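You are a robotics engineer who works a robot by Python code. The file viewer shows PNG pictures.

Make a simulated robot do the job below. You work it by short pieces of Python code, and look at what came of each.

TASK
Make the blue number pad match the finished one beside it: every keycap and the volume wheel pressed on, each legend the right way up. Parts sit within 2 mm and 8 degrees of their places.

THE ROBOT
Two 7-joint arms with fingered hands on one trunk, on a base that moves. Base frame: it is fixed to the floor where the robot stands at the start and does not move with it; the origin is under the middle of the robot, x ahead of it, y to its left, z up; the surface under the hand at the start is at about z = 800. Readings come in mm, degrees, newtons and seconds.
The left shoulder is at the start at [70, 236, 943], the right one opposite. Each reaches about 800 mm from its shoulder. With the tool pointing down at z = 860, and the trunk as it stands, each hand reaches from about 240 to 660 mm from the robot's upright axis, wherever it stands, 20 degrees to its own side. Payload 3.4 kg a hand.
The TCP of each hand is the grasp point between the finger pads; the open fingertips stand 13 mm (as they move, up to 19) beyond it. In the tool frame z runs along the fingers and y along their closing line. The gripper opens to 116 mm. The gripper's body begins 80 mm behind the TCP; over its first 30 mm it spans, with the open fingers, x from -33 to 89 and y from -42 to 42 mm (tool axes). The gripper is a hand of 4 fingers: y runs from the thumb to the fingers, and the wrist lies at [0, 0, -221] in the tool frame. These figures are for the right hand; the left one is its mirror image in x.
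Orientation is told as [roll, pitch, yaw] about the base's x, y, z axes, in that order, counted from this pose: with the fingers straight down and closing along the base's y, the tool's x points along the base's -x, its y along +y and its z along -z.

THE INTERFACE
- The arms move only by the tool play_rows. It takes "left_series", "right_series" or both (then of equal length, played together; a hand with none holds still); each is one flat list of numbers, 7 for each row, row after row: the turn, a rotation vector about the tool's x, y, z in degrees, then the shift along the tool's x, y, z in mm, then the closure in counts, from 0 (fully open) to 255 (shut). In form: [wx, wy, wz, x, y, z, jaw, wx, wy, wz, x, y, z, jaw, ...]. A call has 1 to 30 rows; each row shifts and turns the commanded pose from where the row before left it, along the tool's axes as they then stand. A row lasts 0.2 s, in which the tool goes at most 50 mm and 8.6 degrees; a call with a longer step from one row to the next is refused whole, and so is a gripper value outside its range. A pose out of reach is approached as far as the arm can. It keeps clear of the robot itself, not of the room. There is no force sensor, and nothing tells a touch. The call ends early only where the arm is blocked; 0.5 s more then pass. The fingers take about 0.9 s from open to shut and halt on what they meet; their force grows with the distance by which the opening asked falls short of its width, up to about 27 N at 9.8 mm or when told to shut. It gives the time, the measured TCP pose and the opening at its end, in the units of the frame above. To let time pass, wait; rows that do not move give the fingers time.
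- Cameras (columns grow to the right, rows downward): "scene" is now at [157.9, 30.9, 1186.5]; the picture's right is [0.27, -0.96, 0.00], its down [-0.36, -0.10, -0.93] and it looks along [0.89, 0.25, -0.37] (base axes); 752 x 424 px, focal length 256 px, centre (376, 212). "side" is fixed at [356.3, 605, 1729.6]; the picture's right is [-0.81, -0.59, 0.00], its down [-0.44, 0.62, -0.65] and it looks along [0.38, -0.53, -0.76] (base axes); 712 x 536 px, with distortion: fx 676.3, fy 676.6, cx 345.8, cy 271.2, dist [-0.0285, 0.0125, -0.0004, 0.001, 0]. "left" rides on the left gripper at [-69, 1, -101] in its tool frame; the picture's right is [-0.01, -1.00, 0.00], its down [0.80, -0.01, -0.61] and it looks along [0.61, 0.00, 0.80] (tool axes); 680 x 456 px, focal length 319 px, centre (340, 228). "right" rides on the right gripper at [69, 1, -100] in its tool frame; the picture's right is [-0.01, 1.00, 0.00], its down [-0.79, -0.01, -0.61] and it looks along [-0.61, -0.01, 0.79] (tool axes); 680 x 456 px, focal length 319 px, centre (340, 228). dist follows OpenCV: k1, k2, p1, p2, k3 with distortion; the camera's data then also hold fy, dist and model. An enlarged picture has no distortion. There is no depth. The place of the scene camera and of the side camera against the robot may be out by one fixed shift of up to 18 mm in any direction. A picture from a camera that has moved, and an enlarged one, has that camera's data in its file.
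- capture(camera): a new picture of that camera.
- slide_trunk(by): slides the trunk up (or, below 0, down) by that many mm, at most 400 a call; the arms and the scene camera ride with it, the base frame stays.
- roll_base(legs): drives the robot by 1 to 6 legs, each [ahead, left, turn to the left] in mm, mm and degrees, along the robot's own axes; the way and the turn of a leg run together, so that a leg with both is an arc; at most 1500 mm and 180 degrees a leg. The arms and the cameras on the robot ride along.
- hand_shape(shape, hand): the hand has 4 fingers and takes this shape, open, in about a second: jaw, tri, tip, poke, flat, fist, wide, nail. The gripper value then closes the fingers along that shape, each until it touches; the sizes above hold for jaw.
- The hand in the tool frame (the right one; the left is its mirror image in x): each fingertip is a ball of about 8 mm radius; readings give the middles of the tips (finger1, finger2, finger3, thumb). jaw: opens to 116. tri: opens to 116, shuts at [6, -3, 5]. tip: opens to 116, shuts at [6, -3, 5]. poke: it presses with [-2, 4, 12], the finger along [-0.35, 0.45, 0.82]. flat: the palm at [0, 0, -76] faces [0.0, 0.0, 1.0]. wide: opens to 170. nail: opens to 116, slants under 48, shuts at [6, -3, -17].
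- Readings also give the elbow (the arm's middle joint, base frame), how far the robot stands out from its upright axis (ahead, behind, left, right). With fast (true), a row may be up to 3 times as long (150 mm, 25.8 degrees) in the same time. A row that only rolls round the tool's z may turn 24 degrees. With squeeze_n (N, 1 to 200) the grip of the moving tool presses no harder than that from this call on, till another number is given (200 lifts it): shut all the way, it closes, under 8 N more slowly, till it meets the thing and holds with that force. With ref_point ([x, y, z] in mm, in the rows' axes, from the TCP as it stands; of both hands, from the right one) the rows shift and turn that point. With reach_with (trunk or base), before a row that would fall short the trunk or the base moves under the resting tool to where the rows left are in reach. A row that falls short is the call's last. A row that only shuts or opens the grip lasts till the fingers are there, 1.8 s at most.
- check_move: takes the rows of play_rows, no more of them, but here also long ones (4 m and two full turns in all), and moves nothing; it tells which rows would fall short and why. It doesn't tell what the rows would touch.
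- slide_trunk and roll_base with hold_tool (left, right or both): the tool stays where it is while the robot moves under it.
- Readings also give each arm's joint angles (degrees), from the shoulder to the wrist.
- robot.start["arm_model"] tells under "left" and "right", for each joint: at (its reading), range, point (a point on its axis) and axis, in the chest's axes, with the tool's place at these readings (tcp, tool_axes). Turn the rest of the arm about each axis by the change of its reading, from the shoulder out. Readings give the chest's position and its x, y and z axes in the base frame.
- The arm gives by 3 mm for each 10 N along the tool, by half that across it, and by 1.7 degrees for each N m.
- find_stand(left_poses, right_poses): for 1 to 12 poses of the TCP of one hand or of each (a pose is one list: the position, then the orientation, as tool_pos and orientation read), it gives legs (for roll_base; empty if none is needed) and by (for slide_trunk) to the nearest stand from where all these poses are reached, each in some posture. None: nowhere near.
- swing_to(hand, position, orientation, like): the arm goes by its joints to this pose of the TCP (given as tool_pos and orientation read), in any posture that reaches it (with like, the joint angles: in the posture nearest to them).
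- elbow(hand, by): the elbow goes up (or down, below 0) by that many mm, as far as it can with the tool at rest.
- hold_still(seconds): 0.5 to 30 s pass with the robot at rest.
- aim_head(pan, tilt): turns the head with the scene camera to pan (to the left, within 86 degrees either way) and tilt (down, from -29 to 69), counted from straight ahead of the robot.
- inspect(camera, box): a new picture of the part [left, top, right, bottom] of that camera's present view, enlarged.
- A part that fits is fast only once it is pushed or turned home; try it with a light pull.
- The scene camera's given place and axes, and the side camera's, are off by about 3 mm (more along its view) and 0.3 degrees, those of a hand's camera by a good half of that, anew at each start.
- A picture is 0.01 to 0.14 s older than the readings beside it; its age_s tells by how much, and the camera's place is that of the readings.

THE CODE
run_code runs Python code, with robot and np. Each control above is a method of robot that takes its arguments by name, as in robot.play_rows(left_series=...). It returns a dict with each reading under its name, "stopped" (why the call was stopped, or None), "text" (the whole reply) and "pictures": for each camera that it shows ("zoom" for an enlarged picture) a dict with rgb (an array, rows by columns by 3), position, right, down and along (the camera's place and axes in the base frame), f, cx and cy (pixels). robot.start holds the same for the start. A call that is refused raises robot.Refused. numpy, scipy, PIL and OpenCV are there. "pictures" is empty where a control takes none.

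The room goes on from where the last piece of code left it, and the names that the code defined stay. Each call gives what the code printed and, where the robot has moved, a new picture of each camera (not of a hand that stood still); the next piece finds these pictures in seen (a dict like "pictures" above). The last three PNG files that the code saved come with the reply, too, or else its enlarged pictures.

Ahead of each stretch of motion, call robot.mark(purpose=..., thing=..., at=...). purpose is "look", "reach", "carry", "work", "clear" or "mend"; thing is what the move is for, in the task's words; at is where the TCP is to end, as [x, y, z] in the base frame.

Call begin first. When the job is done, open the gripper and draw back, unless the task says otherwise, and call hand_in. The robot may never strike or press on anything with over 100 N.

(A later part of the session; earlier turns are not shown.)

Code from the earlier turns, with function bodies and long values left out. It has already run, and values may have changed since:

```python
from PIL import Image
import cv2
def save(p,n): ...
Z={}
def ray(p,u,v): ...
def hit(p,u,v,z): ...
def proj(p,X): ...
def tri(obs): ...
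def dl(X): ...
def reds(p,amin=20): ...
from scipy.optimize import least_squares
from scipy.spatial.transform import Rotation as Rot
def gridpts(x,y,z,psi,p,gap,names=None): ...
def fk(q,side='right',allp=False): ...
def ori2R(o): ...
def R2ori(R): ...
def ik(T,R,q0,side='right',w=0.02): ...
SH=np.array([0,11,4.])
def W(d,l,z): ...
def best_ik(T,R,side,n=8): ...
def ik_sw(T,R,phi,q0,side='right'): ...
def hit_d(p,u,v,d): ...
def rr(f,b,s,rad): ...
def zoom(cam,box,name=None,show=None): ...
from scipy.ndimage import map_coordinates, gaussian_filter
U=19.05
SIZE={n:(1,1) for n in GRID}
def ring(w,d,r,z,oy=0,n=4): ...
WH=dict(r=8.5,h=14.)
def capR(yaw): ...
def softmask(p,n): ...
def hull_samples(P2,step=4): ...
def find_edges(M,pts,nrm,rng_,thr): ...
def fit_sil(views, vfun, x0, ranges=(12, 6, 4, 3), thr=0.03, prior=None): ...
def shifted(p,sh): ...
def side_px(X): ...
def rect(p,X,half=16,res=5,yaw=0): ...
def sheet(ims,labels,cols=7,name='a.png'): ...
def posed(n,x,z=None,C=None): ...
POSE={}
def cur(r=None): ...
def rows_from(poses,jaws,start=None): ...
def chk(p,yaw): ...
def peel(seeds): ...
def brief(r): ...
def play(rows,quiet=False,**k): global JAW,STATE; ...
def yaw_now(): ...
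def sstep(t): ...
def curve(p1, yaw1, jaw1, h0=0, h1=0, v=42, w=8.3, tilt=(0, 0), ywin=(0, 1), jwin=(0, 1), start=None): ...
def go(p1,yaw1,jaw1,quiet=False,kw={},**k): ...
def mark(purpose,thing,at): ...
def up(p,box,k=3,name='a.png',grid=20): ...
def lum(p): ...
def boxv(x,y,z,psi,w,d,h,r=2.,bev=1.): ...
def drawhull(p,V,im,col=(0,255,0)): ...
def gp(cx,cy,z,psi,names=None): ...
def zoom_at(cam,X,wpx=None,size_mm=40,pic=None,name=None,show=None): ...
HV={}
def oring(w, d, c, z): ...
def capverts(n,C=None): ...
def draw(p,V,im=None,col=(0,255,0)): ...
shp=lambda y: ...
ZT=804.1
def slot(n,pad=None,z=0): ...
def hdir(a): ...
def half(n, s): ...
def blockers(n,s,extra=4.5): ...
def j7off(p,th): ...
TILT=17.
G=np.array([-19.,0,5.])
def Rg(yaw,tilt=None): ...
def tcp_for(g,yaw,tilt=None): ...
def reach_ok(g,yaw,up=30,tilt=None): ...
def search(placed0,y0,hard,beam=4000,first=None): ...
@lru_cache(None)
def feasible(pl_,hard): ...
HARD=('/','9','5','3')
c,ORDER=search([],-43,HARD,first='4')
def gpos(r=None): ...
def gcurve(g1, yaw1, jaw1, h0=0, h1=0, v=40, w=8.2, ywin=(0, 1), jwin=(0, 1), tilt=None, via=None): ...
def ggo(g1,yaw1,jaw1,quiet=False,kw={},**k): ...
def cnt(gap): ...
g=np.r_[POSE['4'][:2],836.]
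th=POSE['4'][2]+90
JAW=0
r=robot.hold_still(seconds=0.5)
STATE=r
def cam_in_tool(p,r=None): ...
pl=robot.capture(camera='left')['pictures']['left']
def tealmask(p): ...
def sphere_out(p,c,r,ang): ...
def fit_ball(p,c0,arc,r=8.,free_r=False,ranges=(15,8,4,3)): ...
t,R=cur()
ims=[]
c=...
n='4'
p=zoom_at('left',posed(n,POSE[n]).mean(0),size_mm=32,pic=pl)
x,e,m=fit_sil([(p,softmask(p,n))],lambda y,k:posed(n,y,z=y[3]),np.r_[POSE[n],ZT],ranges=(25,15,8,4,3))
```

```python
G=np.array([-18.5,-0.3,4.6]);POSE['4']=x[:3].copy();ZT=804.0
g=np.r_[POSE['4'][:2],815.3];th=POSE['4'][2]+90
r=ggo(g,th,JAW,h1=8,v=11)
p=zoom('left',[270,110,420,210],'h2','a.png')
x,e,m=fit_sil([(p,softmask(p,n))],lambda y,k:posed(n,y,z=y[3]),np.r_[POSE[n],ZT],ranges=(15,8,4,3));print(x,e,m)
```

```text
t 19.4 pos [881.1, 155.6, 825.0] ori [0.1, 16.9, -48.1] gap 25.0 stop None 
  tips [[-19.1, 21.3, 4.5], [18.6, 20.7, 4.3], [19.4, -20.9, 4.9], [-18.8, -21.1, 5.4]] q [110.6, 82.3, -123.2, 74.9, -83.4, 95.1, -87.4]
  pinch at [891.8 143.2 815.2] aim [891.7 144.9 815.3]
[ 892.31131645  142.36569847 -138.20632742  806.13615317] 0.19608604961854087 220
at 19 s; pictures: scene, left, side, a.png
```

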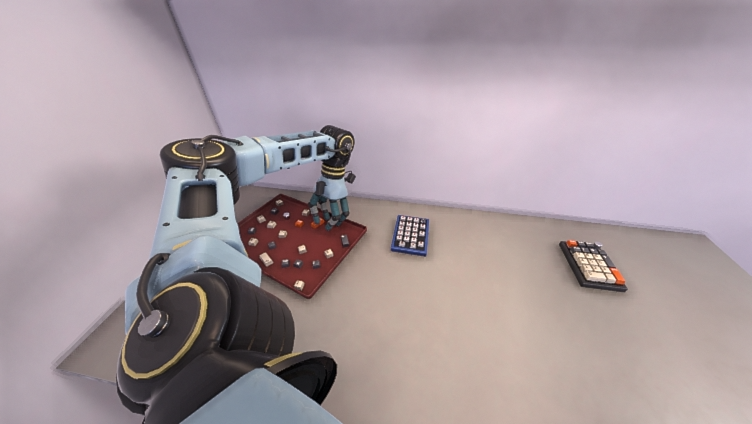

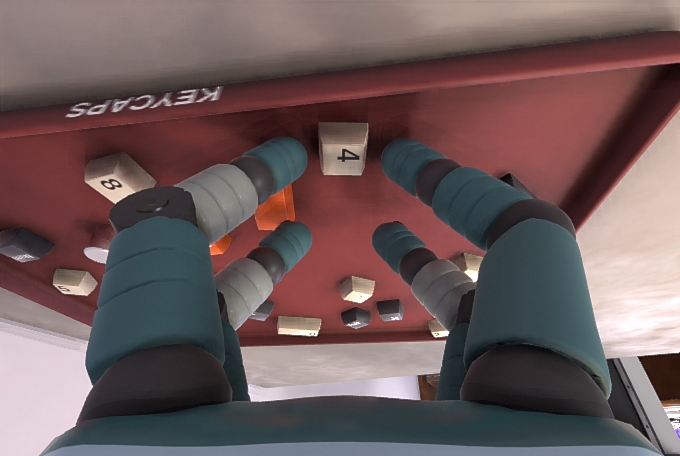

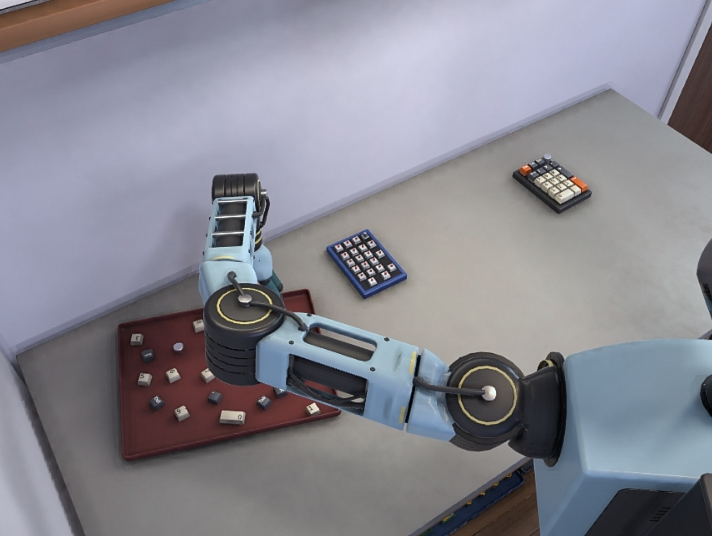

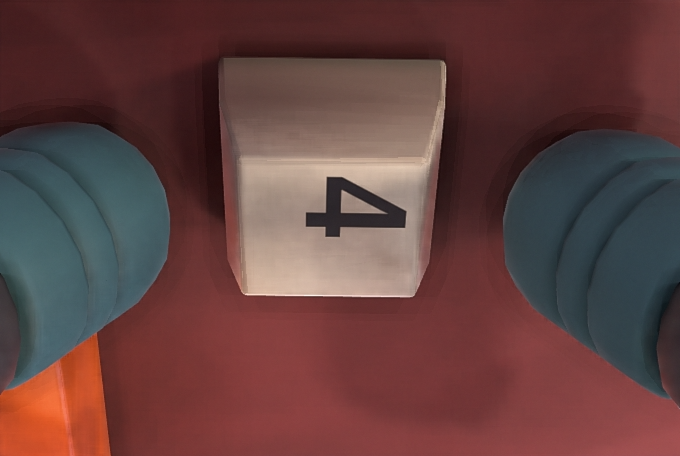

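```python
pl=robot.capture(camera='left')['pictures']['left']
p=zoom('left',[287,110,401,186],'h3')
im=np.asarray(p['rgb']).astype(float);im=np.clip((im/255)**0.7*300,0,255).astype(np.uint8)
Image.fromarray(cv2.resize(im[:,130:560],None,fx=2.4,fy=2.4,interpolation=cv2.INTER_CUBIC)).save('a.png')
print({a:b for a,b in p.items() if a!='rgb'},cam_in_tool(p))
```

```text
{'position': array([946.3,  84.2, 903.4]), 'right': array([-0.738 , -0.6748, -0.0052]), 'down': array([-0.3966,  0.4276,  0.8124]), 'along': array([-0.5459,  0.6016, -0.5831]), 'f': 1904.3, 'cx': 316.1, 'cy': 705.2, 'age_s': 0.021} (array([ -69.71993047,    1.02584737, -103.11953711]), array([[-1.05066611e-02,  7.94113176e-01,  6.07756787e-01],
       [-9.99957720e-01, -8.56793644e-03, -5.93751234e-03],
       [ 4.97283911e-04, -6.07814063e-01,  7.94060082e-01]]))
at 19 s; pictures: a.png
```

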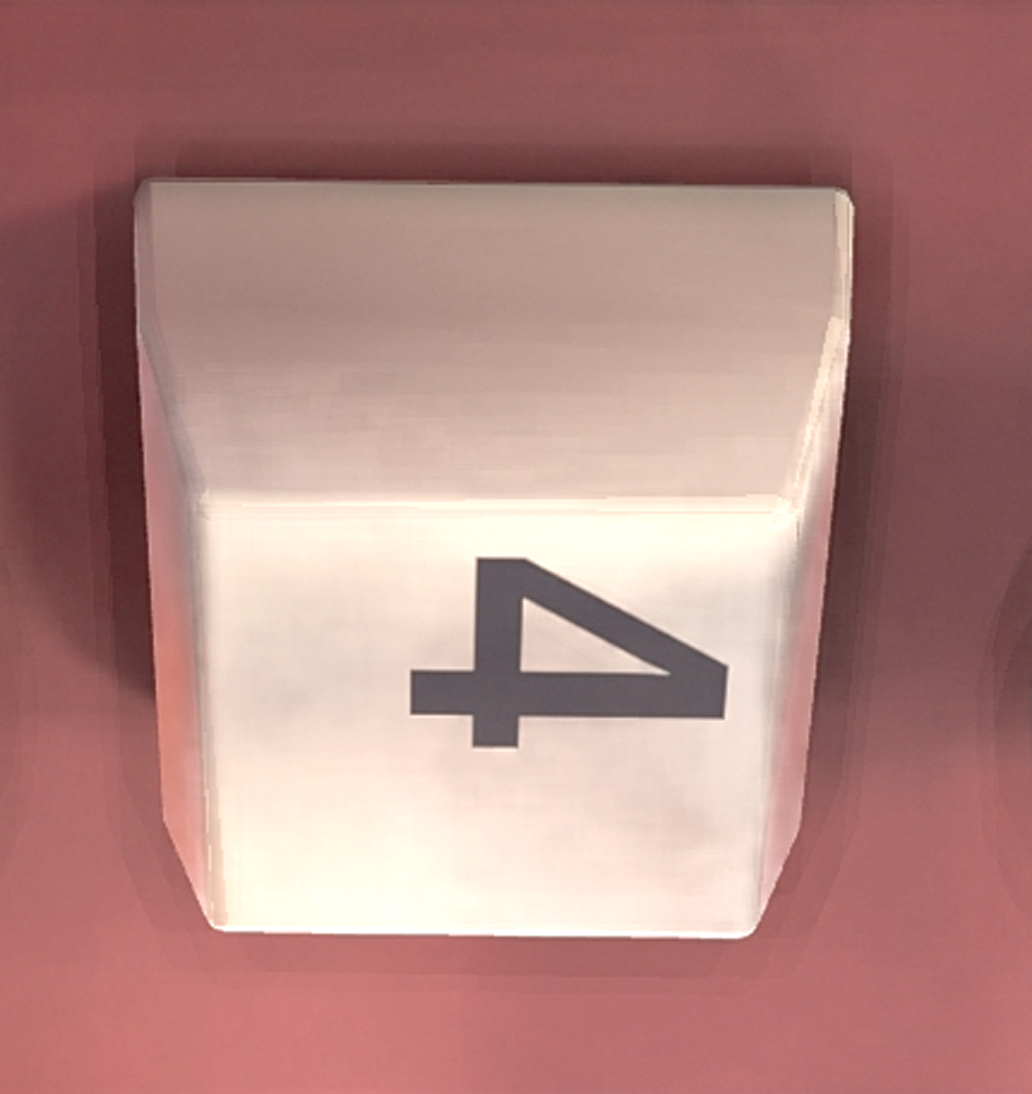

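```python
r=robot.hold_still(seconds=0.5);STATE=r;brief(r);print(gpos())
pl=robot.capture(camera='left')['pictures']['left'];print(pl['position'],cam_in_tool(pl)[0])
CAP=dict(b=18.1,t=14.8,h=10.,h1=4.5,cb=.4,ct=.4)
def capverts(n,C=None):
    if n=='wheel':
        a=np.linspace(0,2*np.pi,32,endpoint=False);c=np.c_[np.cos(a),np.sin(a)]*WH['r']
        return np.r_[np.c_[c,np.zeros(32)],np.c_[c,np.full(32,WH['h'])]]
    C=C or CAP;ex,ey=(SIZE[n][0]-1)*U,(SIZE[n][1]-1)*U;b,t=C['b'],C['t']
    return np.r_[oring(b+ex-.2,b+ey-.2,C['cb'],0),oring(b+ex,b+ey,C['cb'],.3),oring(b+ex,b+ey,C['cb'],C['h1']),oring(t+ex,t+ey,C['ct'],C['h'])]
def kind(n): return 'o' if n in('Esc','Enter') else 'g' if n in('Tab','Del','Num','/','x','-','+') else 'w' if n=='wheel' else 'c'
def softmask(p,n):
    a=np.log(gaussian_filter(np.asarray(p['rgb']).astype(float),(0.7,0.7,0))+8);k=kind(n)
    if k=='o': return (a[...,1]-a[...,2])*0.5
    if k=='c': return a[...,1]*0.3
    return (a[...,2]-a[...,0])*0.3
HV['4c']=Z['h3']
use=[('+','+'),('Enter','Enter'),('Esc','Esc'),('/','/'),('1','1'),('4','4'),('4','4b'),('4','4c')];keys=list(CAP);nk=len(keys)
x0=np.r_[[CAP[k] for k in keys],np.concatenate([np.r_[POSE[n],804] for n,v in use])]
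x0[nk+4*5:nk+4*5+2]=[893.2,143.8];x0[-4:]=[892.3,142.4,-138.2,806.1]
shp=lambda y:dict(zip(keys,y[:nk]))
x,e,m=fit_sil([(HV[v],softmask(HV[v],n)) for n,v in use],lambda y,k:posed(use[k][0],y[nk+4*k:nk+3+4*k],z=y[nk+3+4*k],C=shp(y)),x0,ranges=(15,8,4,3,3),prior=lambda y:np.r_[(y[:nk]-x0[:nk])*0.3,(y[nk+3:nk+24:4]-804)*2])
print({k:round(float(v),2) for k,v in shp(x).items()},e,m);C1=shp(x)
print(x[nk:].reshape(-1,4).round(2))
sheet([draw(HV[v],posed(n,x[nk+4*k:nk+3+4*k],z=x[nk+3+4*k],C=C1)) for k,(n,v) in enumerate(use) if v in('+','Esc','4b','4c')],['']*4,2)
```

```text
t 19.9 pos [881.0, 155.8, 824.9] ori [0.1, 16.9, -48.1] gap 25.0 stop None 
  tips [[-19.1, 21.3, 4.5], [18.6, 20.7, 4.3], [19.4, -20.9, 4.9], [-18.8, -21.1, 5.4]] q [110.5, 82.4, -123.2, 75.0, -83.4, 95.1, -87.4]
[891.71087484 143.42534295 815.12017265]
[946.2  84.4 903.4] [ -69.69086025    1.02601436 -103.21521832]
{'b': 17.68, 't': 14.75, 'h': 10.08, 'h1': 4.0, 'cb': 0.2, 'ct': 0.45} 0.22804848804799763 1669
[[ 812.69  115.36    3.62  805.6 ]
 [ 898.39  184.89  -50.06  803.97]
 [ 905.7   236.4   -34.71  803.78]
 [ 748.09  191.76    4.69  804.75]
 [ 696.55  230.61  -22.58  805.19]
 [ 892.99  143.23 -138.23  806.  ]
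 [ 891.79  144.87 -138.21  804.25]
 [ 892.28  142.46 -138.2   806.22]]
at 20 s; pictures: scene, side, a.png
```

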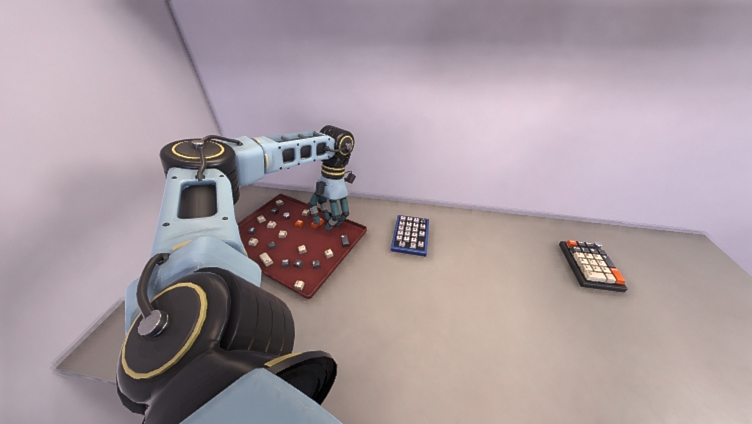

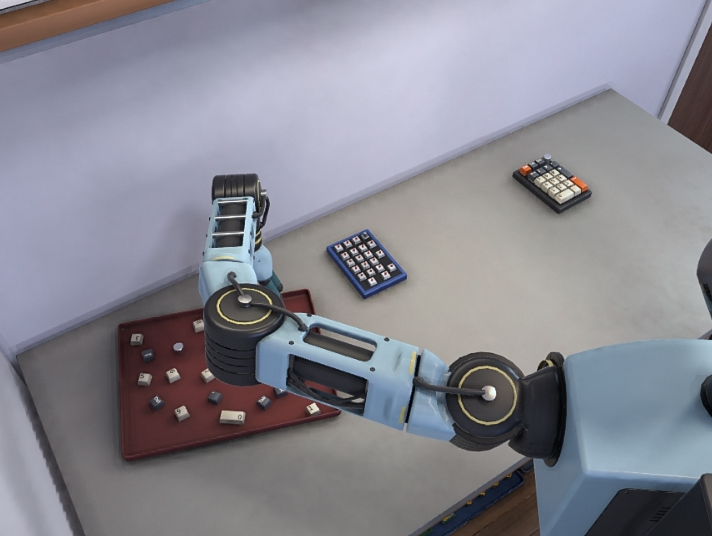

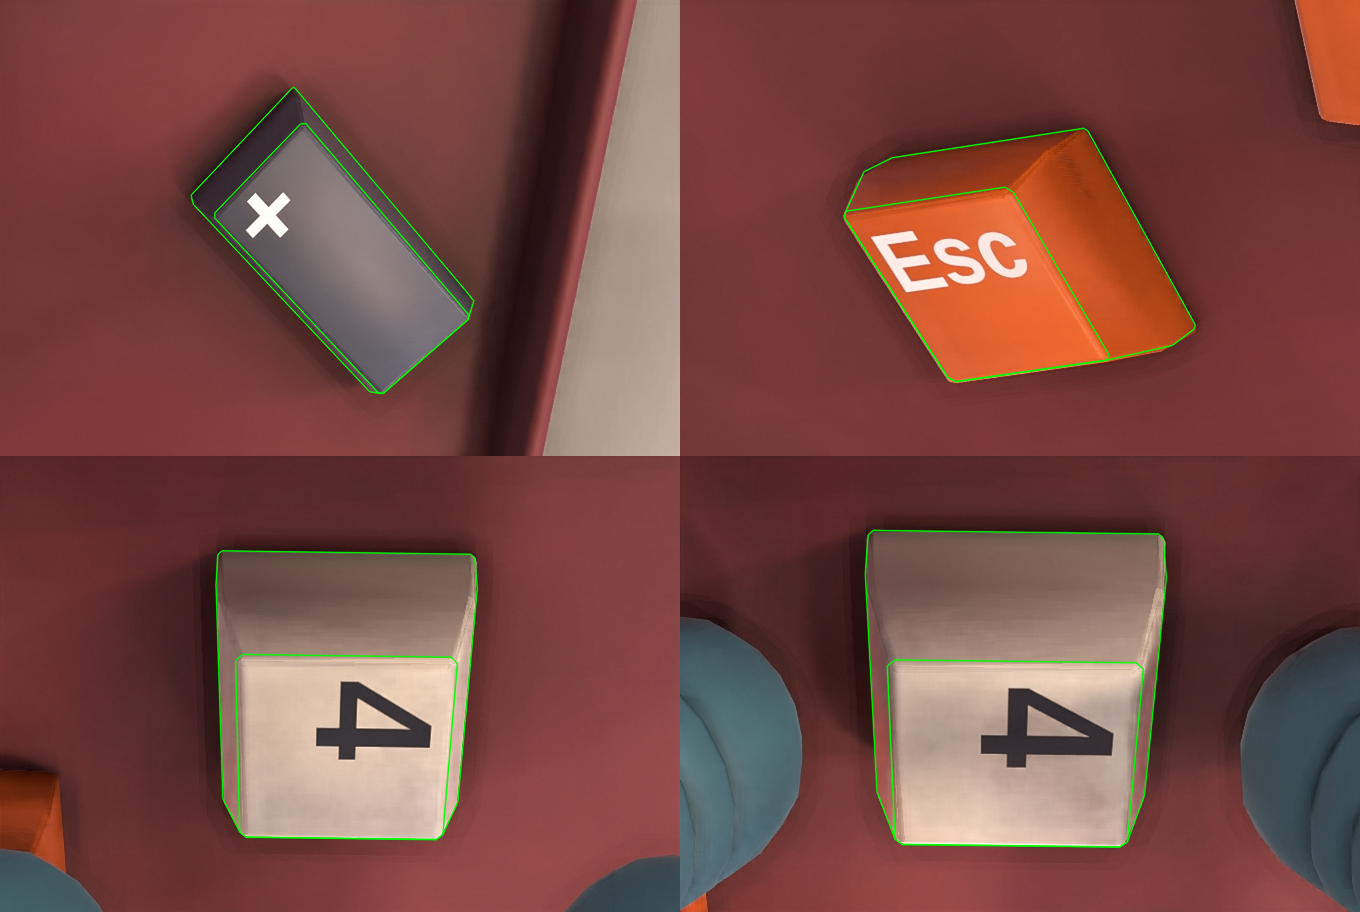

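```python
CAP=dict(C1);CAM=np.array([-69.5,1.6,-102.3]);G=np.array([-19.,-0.3,4.6]);ZT=805.1
M_=np.c_[[-0.0103,-1,0.001],[0.7946,-0.0088,-0.607],[0.607,-0.0054,0.7947]];u_,s_,v_=np.linalg.svd(M_);CAMR=u_@v_
def fixpic(p,r=None):
    t,R=cur(r);q=dict(p);q['position']=t+R@CAM;q['right'],q['down'],q['along']=(R@CAMR).T;return q
def handpic():
    t,R=cur();return fixpic(dict(f=319.3,cx=340.,cy=228.,rgb=np.zeros((456,680,3),np.uint8)))
def hz(X,size_mm=32): return fixpic(zoom_at('left',X,size_mm=size_mm,pic=handpic()))
def locate(n,x0=None,ranges=(25,15,8,4,3),show=None,zw=0.3):
    x0=np.r_[POSE[n],ZT] if x0 is None else x0
    p=hz(posed(n,x0,z=x0[3]).mean(0),34 if SIZE.get(n,(1,1))==(1,1) else 52)
    x,e,m=fit_sil([(p,softmask(p,n))],lambda y,k:posed(n,y,z=y[3]),x0,ranges=ranges,prior=lambda y:np.array([(y[3]-x0[3])*zw]))
    print(n,'at',x.round(2),'res',round(e,2),m)
    if show: Image.fromarray(draw(p,posed(n,x,z=x[3]))).save(show)
    return x,p
x,p=locate('4');print(gpos())
g=np.r_[x[:2],x[3]+CAP['h']+1.7]
p0,R=cur();d=R.T@(g-gpos());print(d)
r=play([0,0,0,*map(float,d),JAW, 0,0,0,0,0,0,cnt(13)],squeeze_n=8)
x,p=locate('4',x,show='a.png');print(gpos())
```

```text
4 at [ 892.47  143.21 -138.21  805.49] res 0.21 245
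[892.03037047 143.06925925 814.97482155]
[ 0.48711619  0.42086276 -2.24780233]
t 21.0 pos [882.9, 154.8, 827.2] ori [0.1, 16.9, -48.1] gap 12.9 stop None 
  tips [[-19.3, 13.6, 5.0], [19.0, 13.6, 5.3], [19.2, -13.6, 5.3], [-18.3, -14.6, 5.4]] q [110.7, 82.4, -123.0, 74.9, -83.5, 95.4, -87.5]
4 at [ 893.95  142.4  -138.37  805.83] res 0.15 195
[893.93037047 142.06925925 817.27482155]
at 21 s; pictures: scene, left, side, a.png
```

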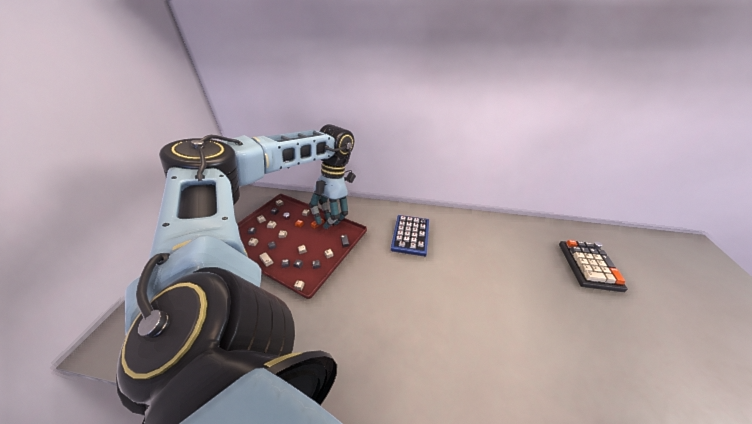

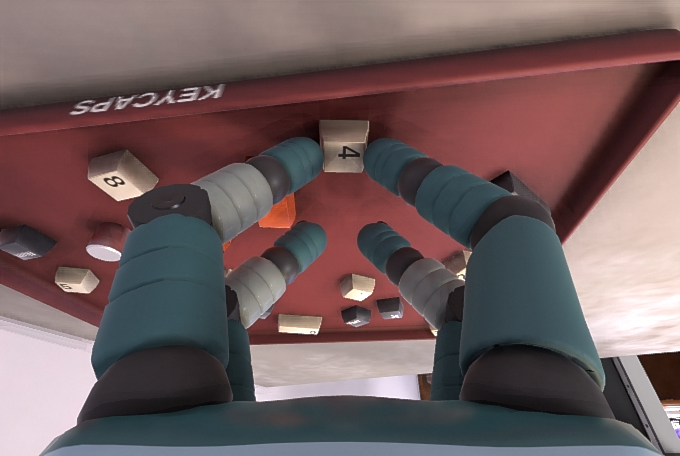

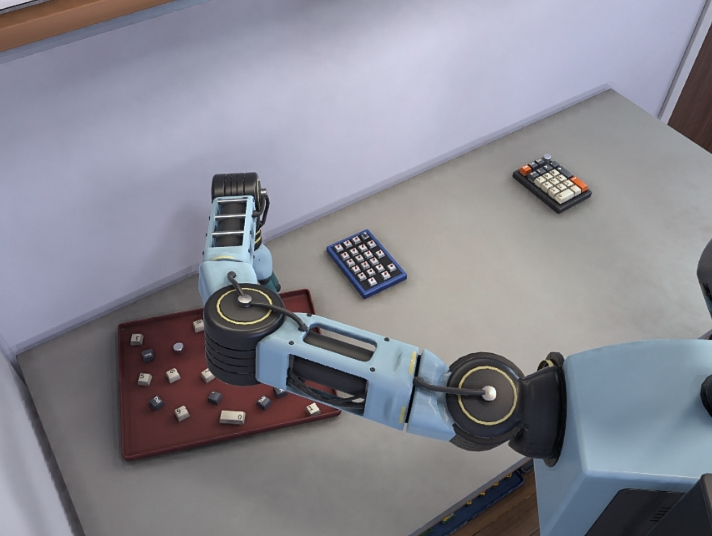

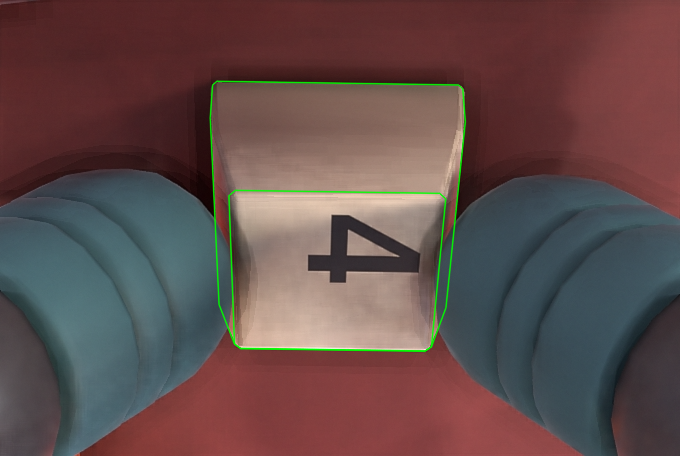

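```python
def held_verts(n,h,t=None,R=None):
    # h: cap base centre relative to the pinch and its rotation vector, both in the level hand frame (y_cap along the hand's heading + s)
    pass
def to_tool(n,x):
    t,R=cur();return R.T@(np.r_[x[0],x[1],x[3]]-t),R.T@capR(x[2])
HELD=to_tool('4',x)
def held_fit(n,H,show=None,ranges=(12,6,4,3),wrot=0.3,mask=None):
    t,R=cur();c0=t+R@H[0];R0_=R@H[1];V=capverts(n)
    p=hz(c0+R0_@[0,0,5],34 if SIZE.get(n,(1,1))==(1,1) else 52)
    vf=lambda y,k:V@(Rot.from_rotvec(np.radians(y[3:])).as_matrix()@R0_).T+c0+y[:3]
    y,e,m=fit_sil([(p,(mask or softmask)(p,n))],vf,np.zeros(6),ranges=ranges,prior=lambda y:np.r_[y[:3]*0.3,y[3:]*wrot])
    Rn=Rot.from_rotvec(np.radians(y[3:])).as_matrix()@R0_
    print('held shift',y[:3].round(2),'rot',y[3:].round(1),'res',round(e,2),m,'| base-pinch',(c0+y[:3]-gpos()).round(2))
    if show: Image.fromarray(draw(p,vf(y,0))).save(show)
    return (R.T@(c0+y[:3]-t),R.T@Rn),p
mark('carry','keycap 4',tcp_for(slot('4',z=831),66.8))
r=ggo(gpos()+[0,0,22],yaw_now(),JAW,v=10)
H2,p=held_fit('4',HELD,'a.png')
```

```text
t 22.3 pos [881.8, 154.9, 848.5] ori [-0.2, 17.2, -48.1] gap 13.2 stop None 
  tips [[-19.3, 13.6, 5.0], [19.5, 15.0, 4.5], [19.3, -14.7, 5.1], [-18.3, -14.6, 5.4]] q [112.7, 83.0, -120.9, 75.1, -84.3, 99.7, -87.5]
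  pinch at [892.8 142.2 838.5] aim [893.9 142.1 839.3]
held shift [ 1.99 -0.15  1.73] rot [0.1 4.9 3.5] res 0.3 25 | base-pinch [ 1.93  0.18 -9.71]
at 22 s; pictures: scene, left, side, a.png
```

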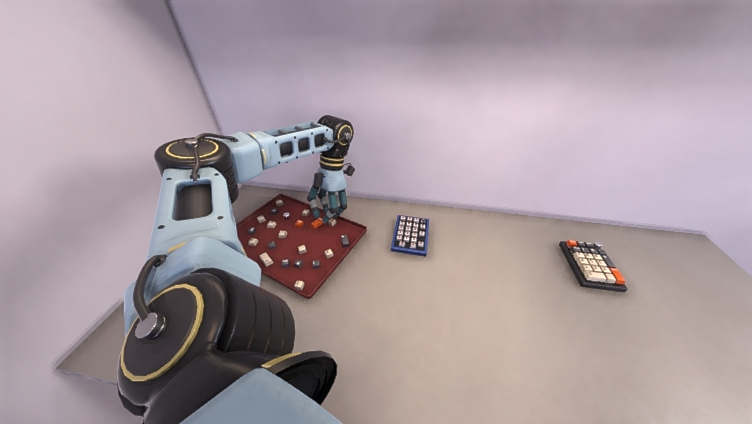

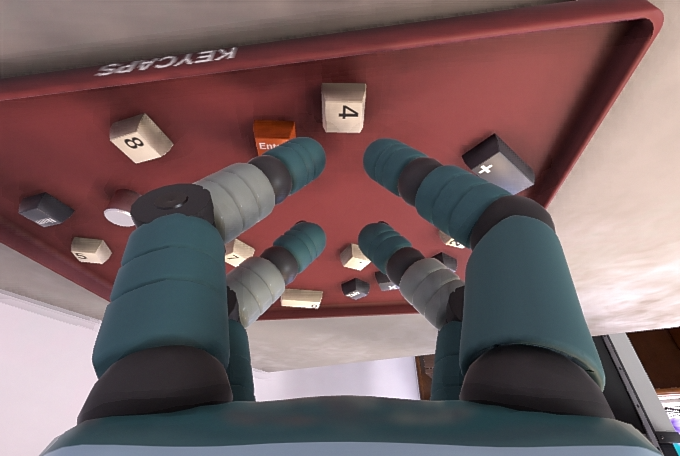

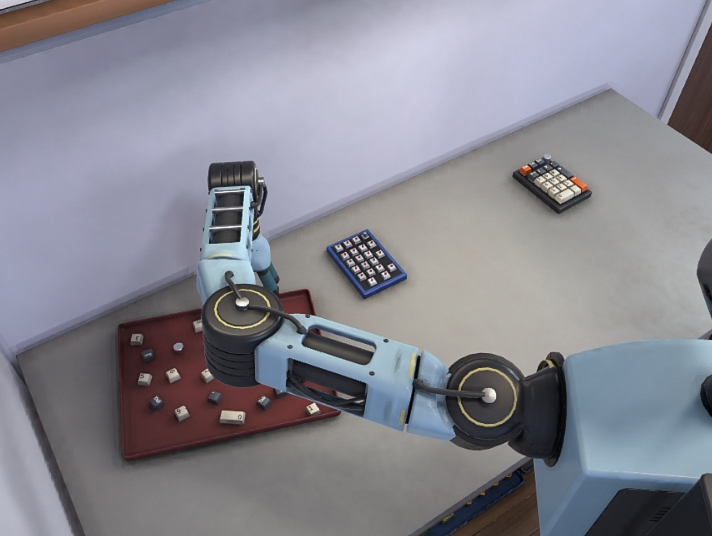

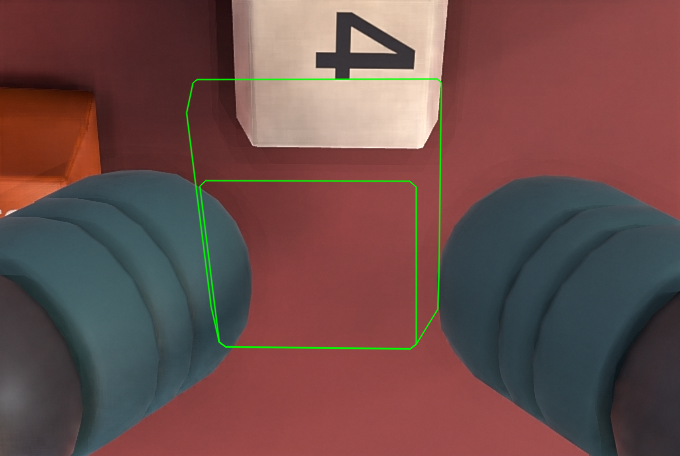

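```python
x,p=locate('4');POSE['4']=x[:3].copy()
g=np.r_[x[:2],x[3]+CAP['h']+0.6]
mark('mend','keycap 4',tcp_for(g,x[2]+90))
poses,j=gcurve(g,x[2]+90,cnt(22),v=8,h1=6);j=[cnt(22)]*len(j)
r=play(rows_from(poses,j))
x,p=locate('4',show='a.png');print(gpos(),'delta',gpos()[2]-x[3]-CAP['h'])
```

```text
4 at [ 893.4   141.74 -138.23  804.54] res 0.12 256
t 23.7 pos [882.1, 154.9, 826.8] ori [0.0, 16.9, -48.2] gap 21.6 stop None 
  tips [[-18.8, 19.2, 4.4], [19.3, 19.8, 4.9], [18.8, -18.3, 5.2], [-18.8, -18.7, 5.3]] q [109.5, 82.2, -121.9, 74.5, -83.5, 95.4, -87.7]
4 at [ 892.55  142.6  -138.41  806.36] res 0.2 242
[893.10224904 142.1445635  816.87531583] delta 0.4309314934103572
at 24 s; pictures: scene, left, side, a.png
```

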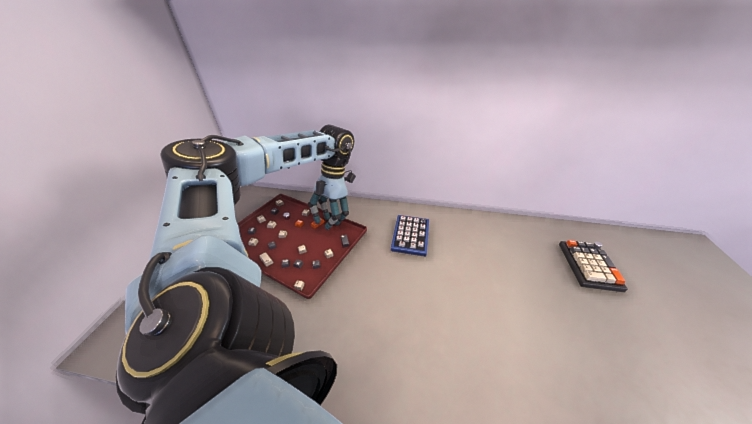

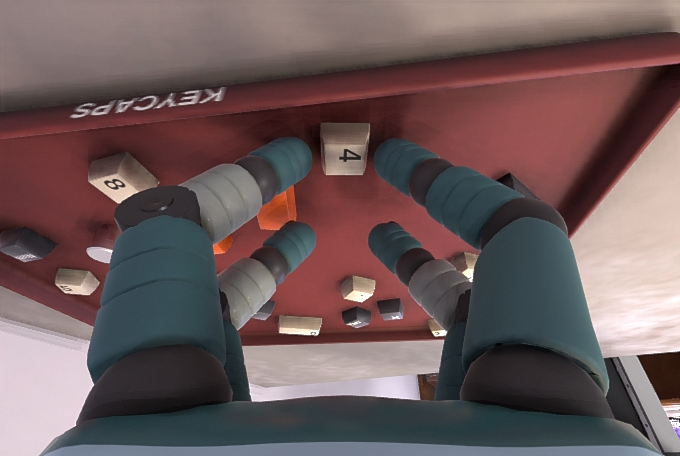

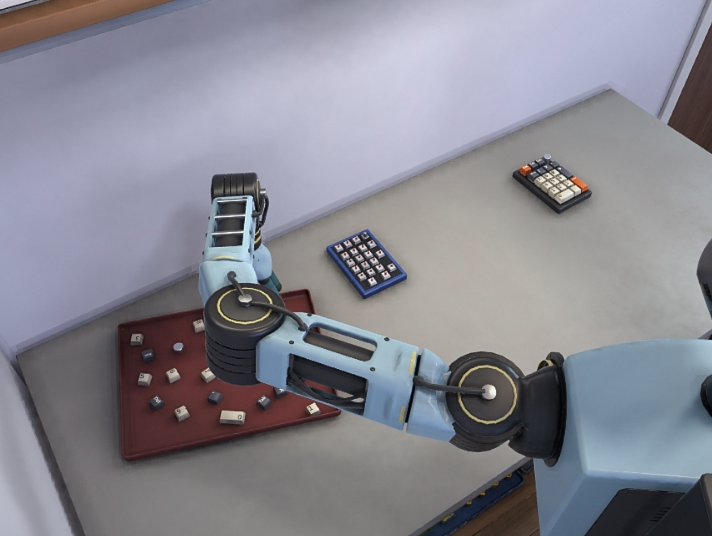

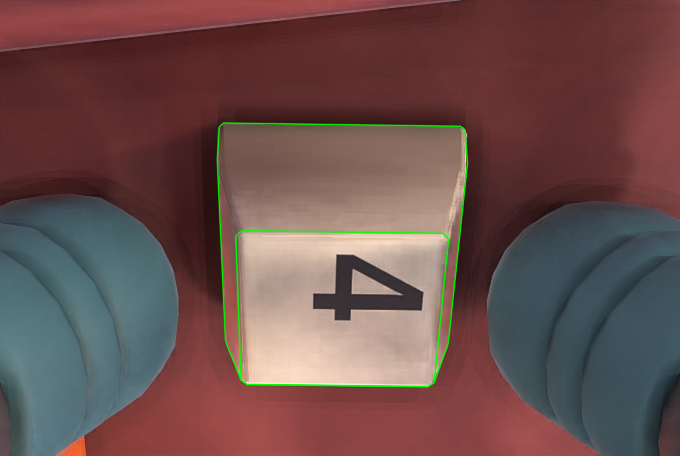

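```python
r=play([0,0,0,0,0,0,cnt(8)],squeeze_n=10)
x,p=locate('4',x,show='a.png');print(gpos(),'delta',gpos()[2]-x[3]-CAP['h'])
```

```text
t 25.0 pos [881.7, 154.8, 827.1] ori [0.0, 16.9, -48.0] gap 12.0 stop None 
  tips [[-18.4, 11.4, 4.5], [19.5, 5.8, 1.0], [19.4, -6.5, 1.5], [-18.6, -12.3, 3.7]] q [109.5, 82.3, -121.8, 74.6, -83.5, 95.4, -87.6]
4 at [ 892.74  142.13 -138.04  806.36] res 0.14 153
[892.74670679 142.08304623 817.17531583] delta 0.73798448993813
at 25 s; pictures: scene, left, side, a.png
```

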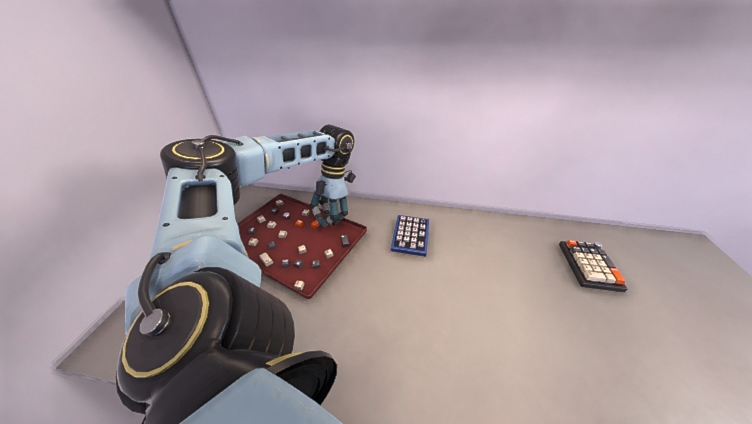

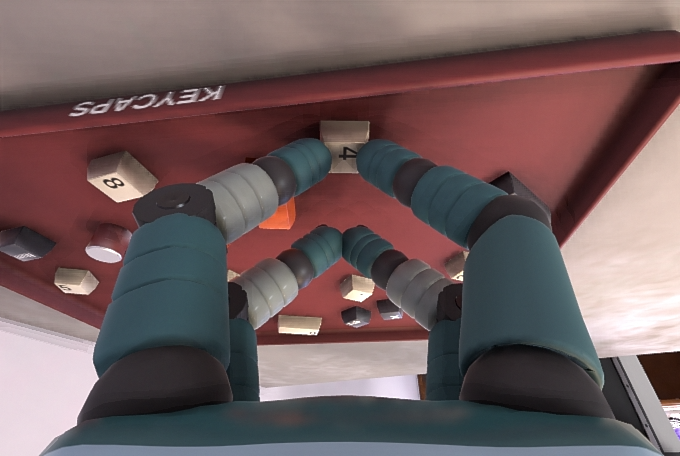

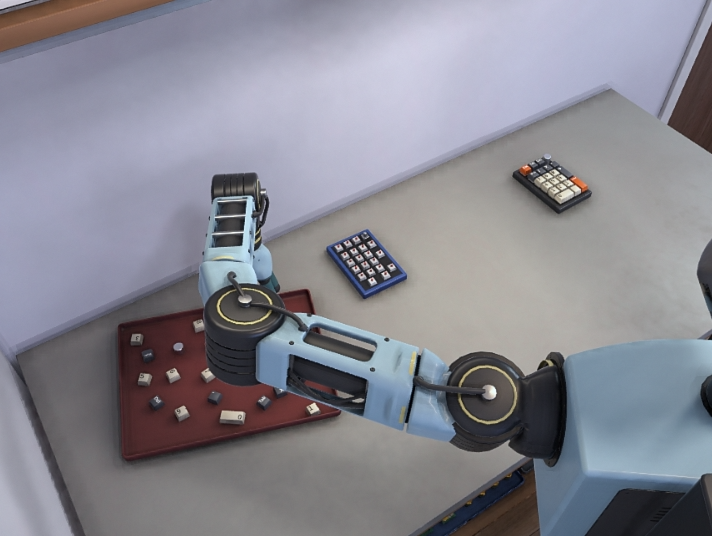

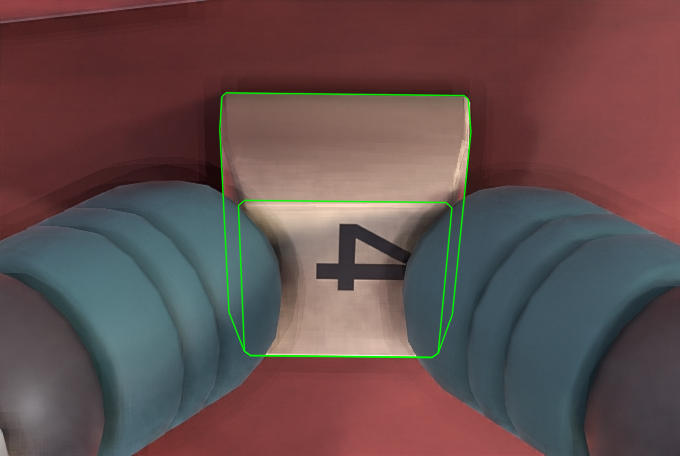

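```python
t,R=cur()
p=hz(t+R@[19,0,1],45);save(p,'a.png')
for i,arc in [(1,(-120,-10)),(2,(190,300))]:
    c,rad,e=fit_ball(p,t+R@STATE['left_fingertips'][i],arc,r=7.85,ranges=(25,15,8,4,3));print(i,(R.T@(c-t)).round(2),e)
p=hz(gpos(),34)
for i,arc in [(0,(-110,50)),(3,(130,290))]:
    c,rad,e=fit_ball(p,t+R@STATE['left_fingertips'][i],arc,r=7.93,ranges=(25,15,8,4,3));print(i,(R.T@(c-t)).round(2),e)
sc=robot.capture(camera='scene')['pictures']['scene']
c=proj(sc,gpos()-SH);print(c)
zoom('scene',[c[0]-35,c[1]-20,c[0]+35,c[1]+20],'sx','b.png')
rc=robot.capture(camera='right')['pictures']['right'];print(proj(rc,gpos()),proj(rc,slot('5',z=824)))
```

```text
1 [18.62  6.93  1.68] 1.2180408464140597
2 [18.84 -7.02  1.93] 1.2848112200757895
0 [-18.53  12.12   4.6 ] 0.9384453360542645
3 [-18.73 -12.49   3.8 ] 0.7925878915856299
[331.66660029 219.51900763]
[851.81358062 -14.52906967] [668.6815617   79.94830313]
at 25 s; pictures: a.png, b.png
```

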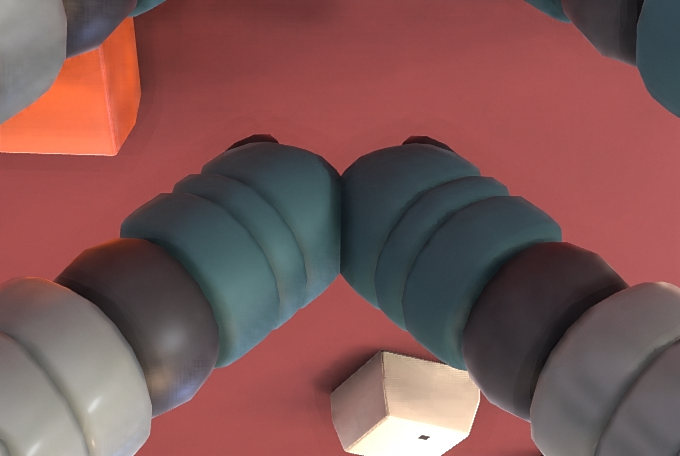

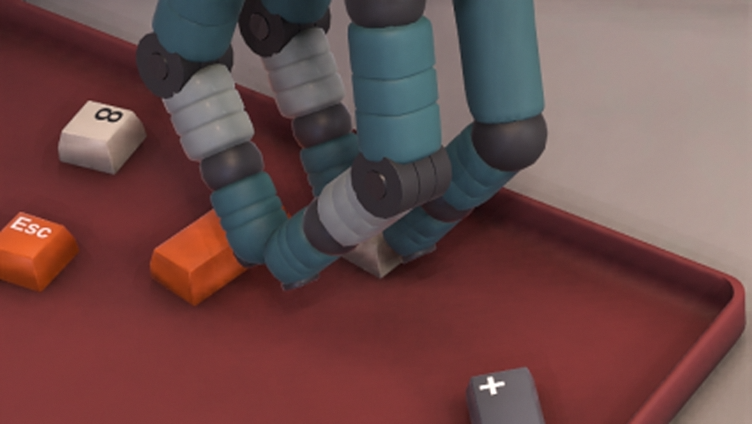

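```python
p=hz(gpos()-[0,0,2],20)
im=np.asarray(p['rgb']).astype(float);im=np.clip((im/255)**0.7*290,0,255).astype(np.uint8)
big=cv2.resize(im,None,fx=2,fy=2,interpolation=cv2.INTER_CUBIC);Image.fromarray(big).save('a.png')
print(p['f'],(gpos()-p['position'])@p['along'])
```

```text
1904.3 115.61555230268534
at 25 s; pictures: a.png
```

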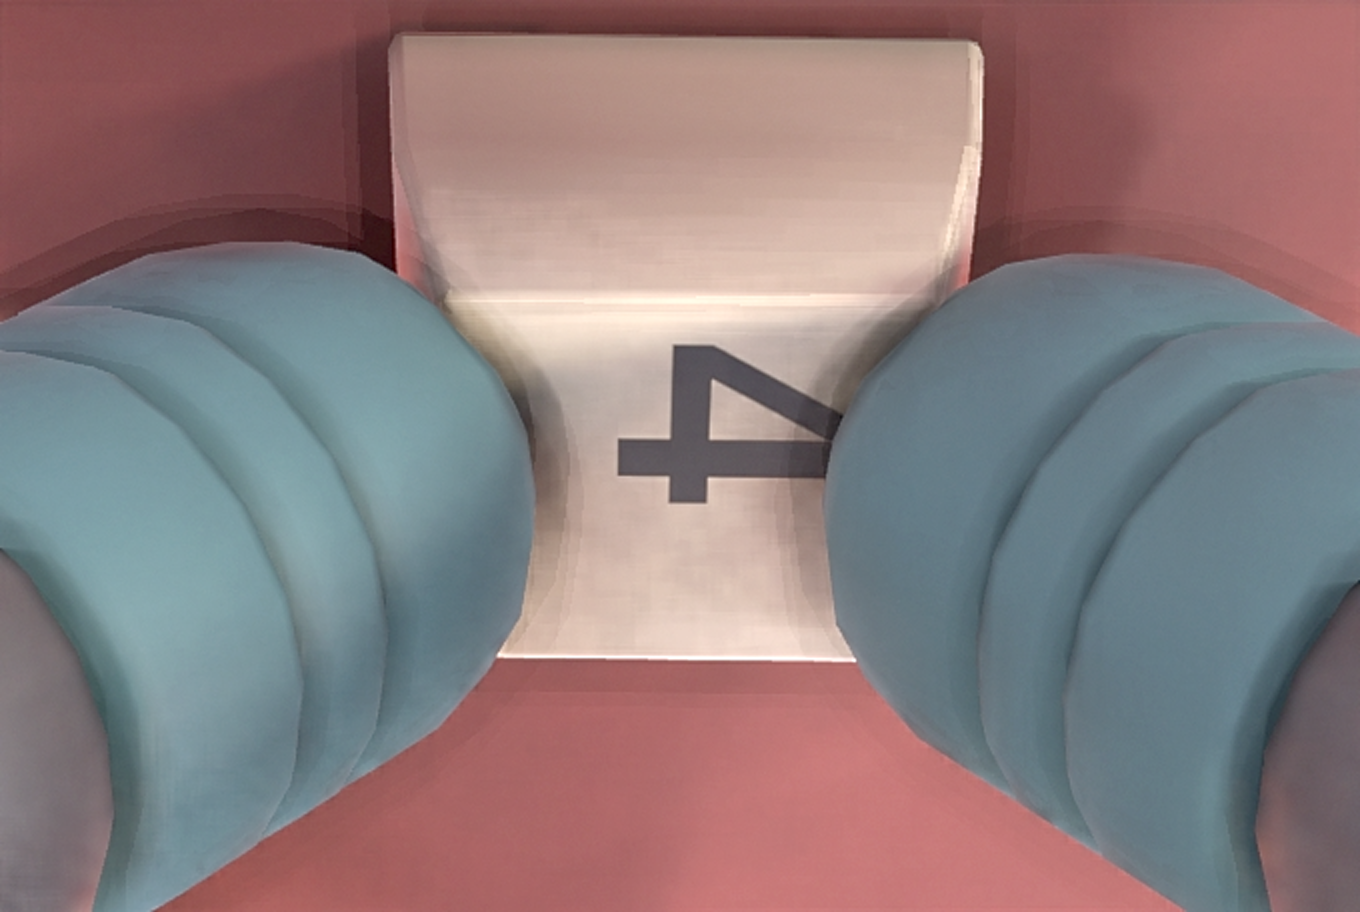

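```python
L0=robot.start['pictures']['left'];k=4
pu=dict(rgb=cv2.resize(np.asarray(L0['rgb']),None,fx=k,fy=k,interpolation=cv2.INTER_CUBIC),f=319.3*k,cx=340*k+(k-1)/2,cy=228*k+(k-1)/2,position=CAM,right=CAMR[:,0],down=CAMR[:,1],along=CAMR[:,2])
im=np.ascontiguousarray(pu['rgb']).copy();crops=[]
for c0,arc in [([-18.9,65.9,5],(-160,-10)),([-18.9,-65.9,5],(-170,-20)),([18.9,65.9,5],(-150,0)),([18.9,-65.9,5],(-180,-30))]:
    c,rad,e=fit_ball(pu,np.array(c0),arc,free_r=True,ranges=(25,15,8,6));print(c0,c.round(2),round(rad,2),round(e,2))
    cv2.polylines(im,[(sphere_out(pu,c,rad,np.linspace(0,6.3,80))*16).astype(np.int32)],True,(0,255,0),1,cv2.LINE_AA,4)
    cv2.polylines(im,[(sphere_out(pu,np.array(c0),8,np.linspace(0,6.3,80))*16).astype(np.int32)],True,(255,255,0),1,cv2.LINE_AA,4)
    u,v=proj(pu,c).astype(int);crops.append(im[v-170:v+170,u-170:u+170])
sheet(crops,['']*4,4)
```

```text
[-18.9, 65.9, 5] [-18.47  67.55   4.69] 8.06 0.8
[-18.9, -65.9, 5] [-18.23 -67.61   4.48] 8.48 1.9
[18.9, 65.9, 5] [19.11 67.42  4.85] 7.86 0.57
[18.9, -65.9, 5] [ 20.22 -67.69   3.98] 9.07 1.11
at 25 s; pictures: a.png
```

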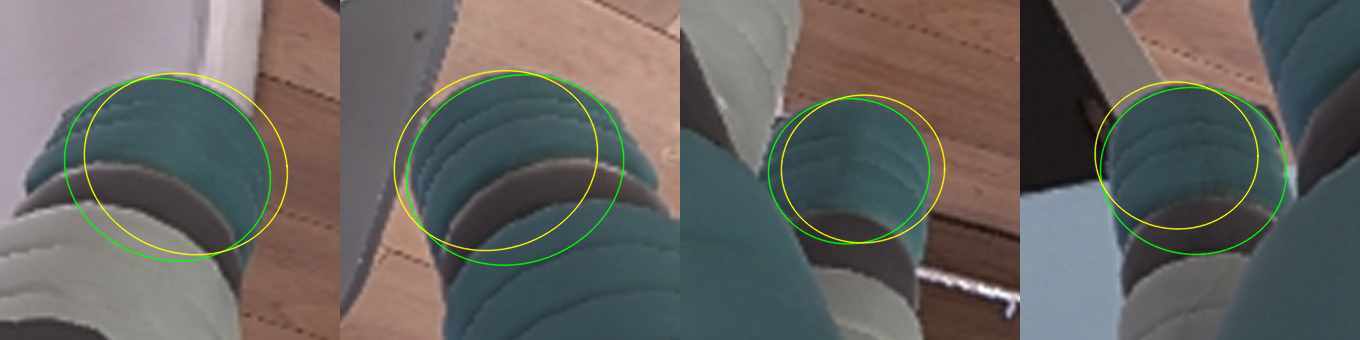

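```python
CAM=np.array([-68.3,1.55,-99.8]);ZT=803.3
x,p=locate('4',np.r_[x[:2]-hdir(-48)[:2]*1.9,x[2],x[3]-2.1]);print(gpos(),'delta',gpos()[2]-x[3]-CAP['h']);HELD=to_tool('4',x)
mark('carry','keycap 4',tcp_for(slot('4',z=831),66.8))
r=ggo(gpos()+[0,0,20],yaw_now(),JAW,v=8)
H2,p=held_fit('4',HELD,'a.png')
```

```text
4 at [ 891.45  143.49 -138.08  804.33] res 0.12 153
[892.74670679 142.08304623 817.17531583] delta 2.7680437184804436
t 26.3 pos [881.7, 155.7, 845.2] ori [0.0, 16.9, -48.0] gap 7.2 stop None 
  tips [[-19.0, 10.9, 3.4], [18.4, 11.7, 5.1], [18.5, -12.2, 4.7], [-18.8, -11.9, 4.9]] q [111.4, 83.0, -120.0, 75.2, -84.6, 98.9, -87.4]
  pinch at [892.7 143.  835.3] aim [892.7 142.1 837.2]
held shift [-1.65  0.53 -1.41] rot [-0.3 -3.8 -2.4] res 0.13 49 | base-pinch [ -2.94   1.94 -14.26]
at 26 s; pictures: scene, left, side, a.png
```

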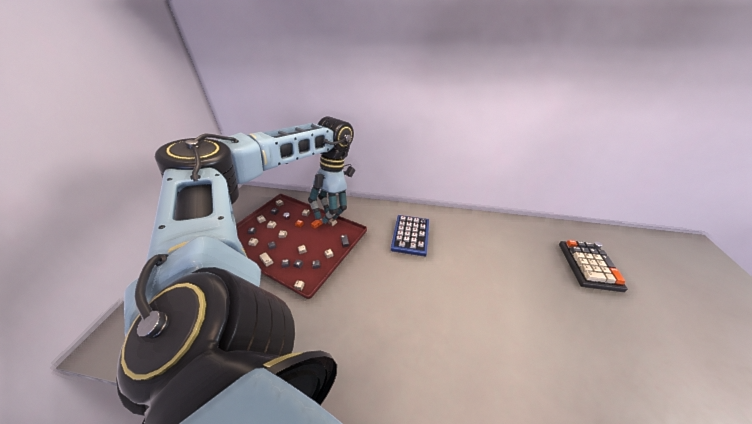

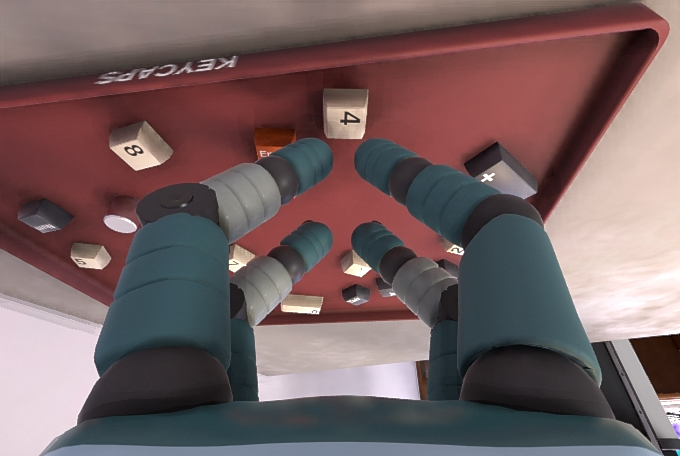

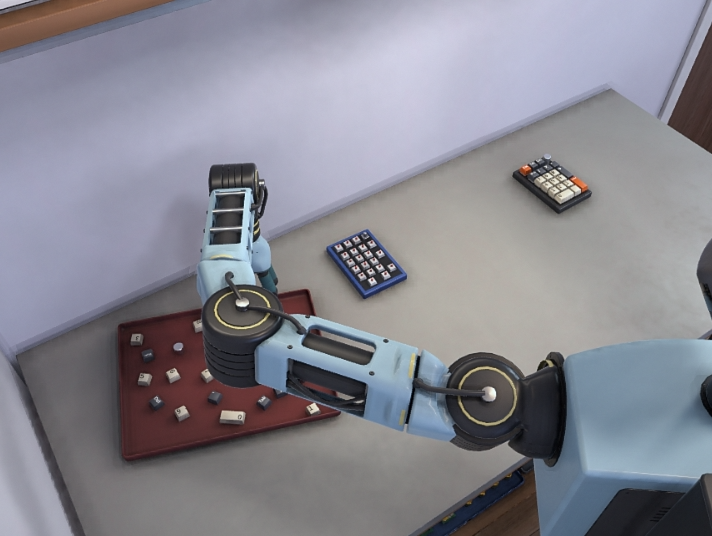

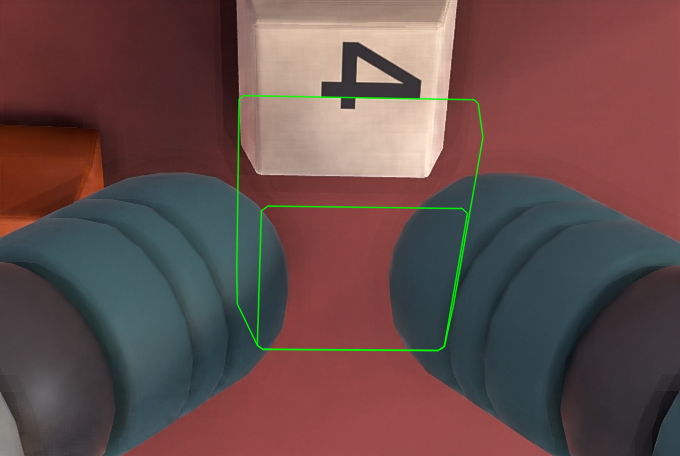

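```python
sc=robot.capture(camera='scene')['pictures']['scene']
c=proj(sc,gpos()-SH-[25,-15,10])
ps=zoom('scene',[c[0]-62,c[1]-35,c[0]+63,c[1]+35],'sx');
Image.fromarray(cv2.resize(np.asarray(ps['rgb']),None,fx=2,fy=2,interpolation=cv2.INTER_CUBIC)).save('a.png')
for n in ('4','+','8'): 
    xx,_=locate(n)
    if n=='4': POSE['4']=xx[:3].copy();x4=xx
```

```text
4 at [ 891.67  143.52 -138.45  803.06] res 0.12 244
+ at [810.34 116.08   3.41 803.33] res 0.39 131
8 at [ 947.93  218.04 -120.58  803.12] res 0.15 260
at 26 s; pictures: a.png
```

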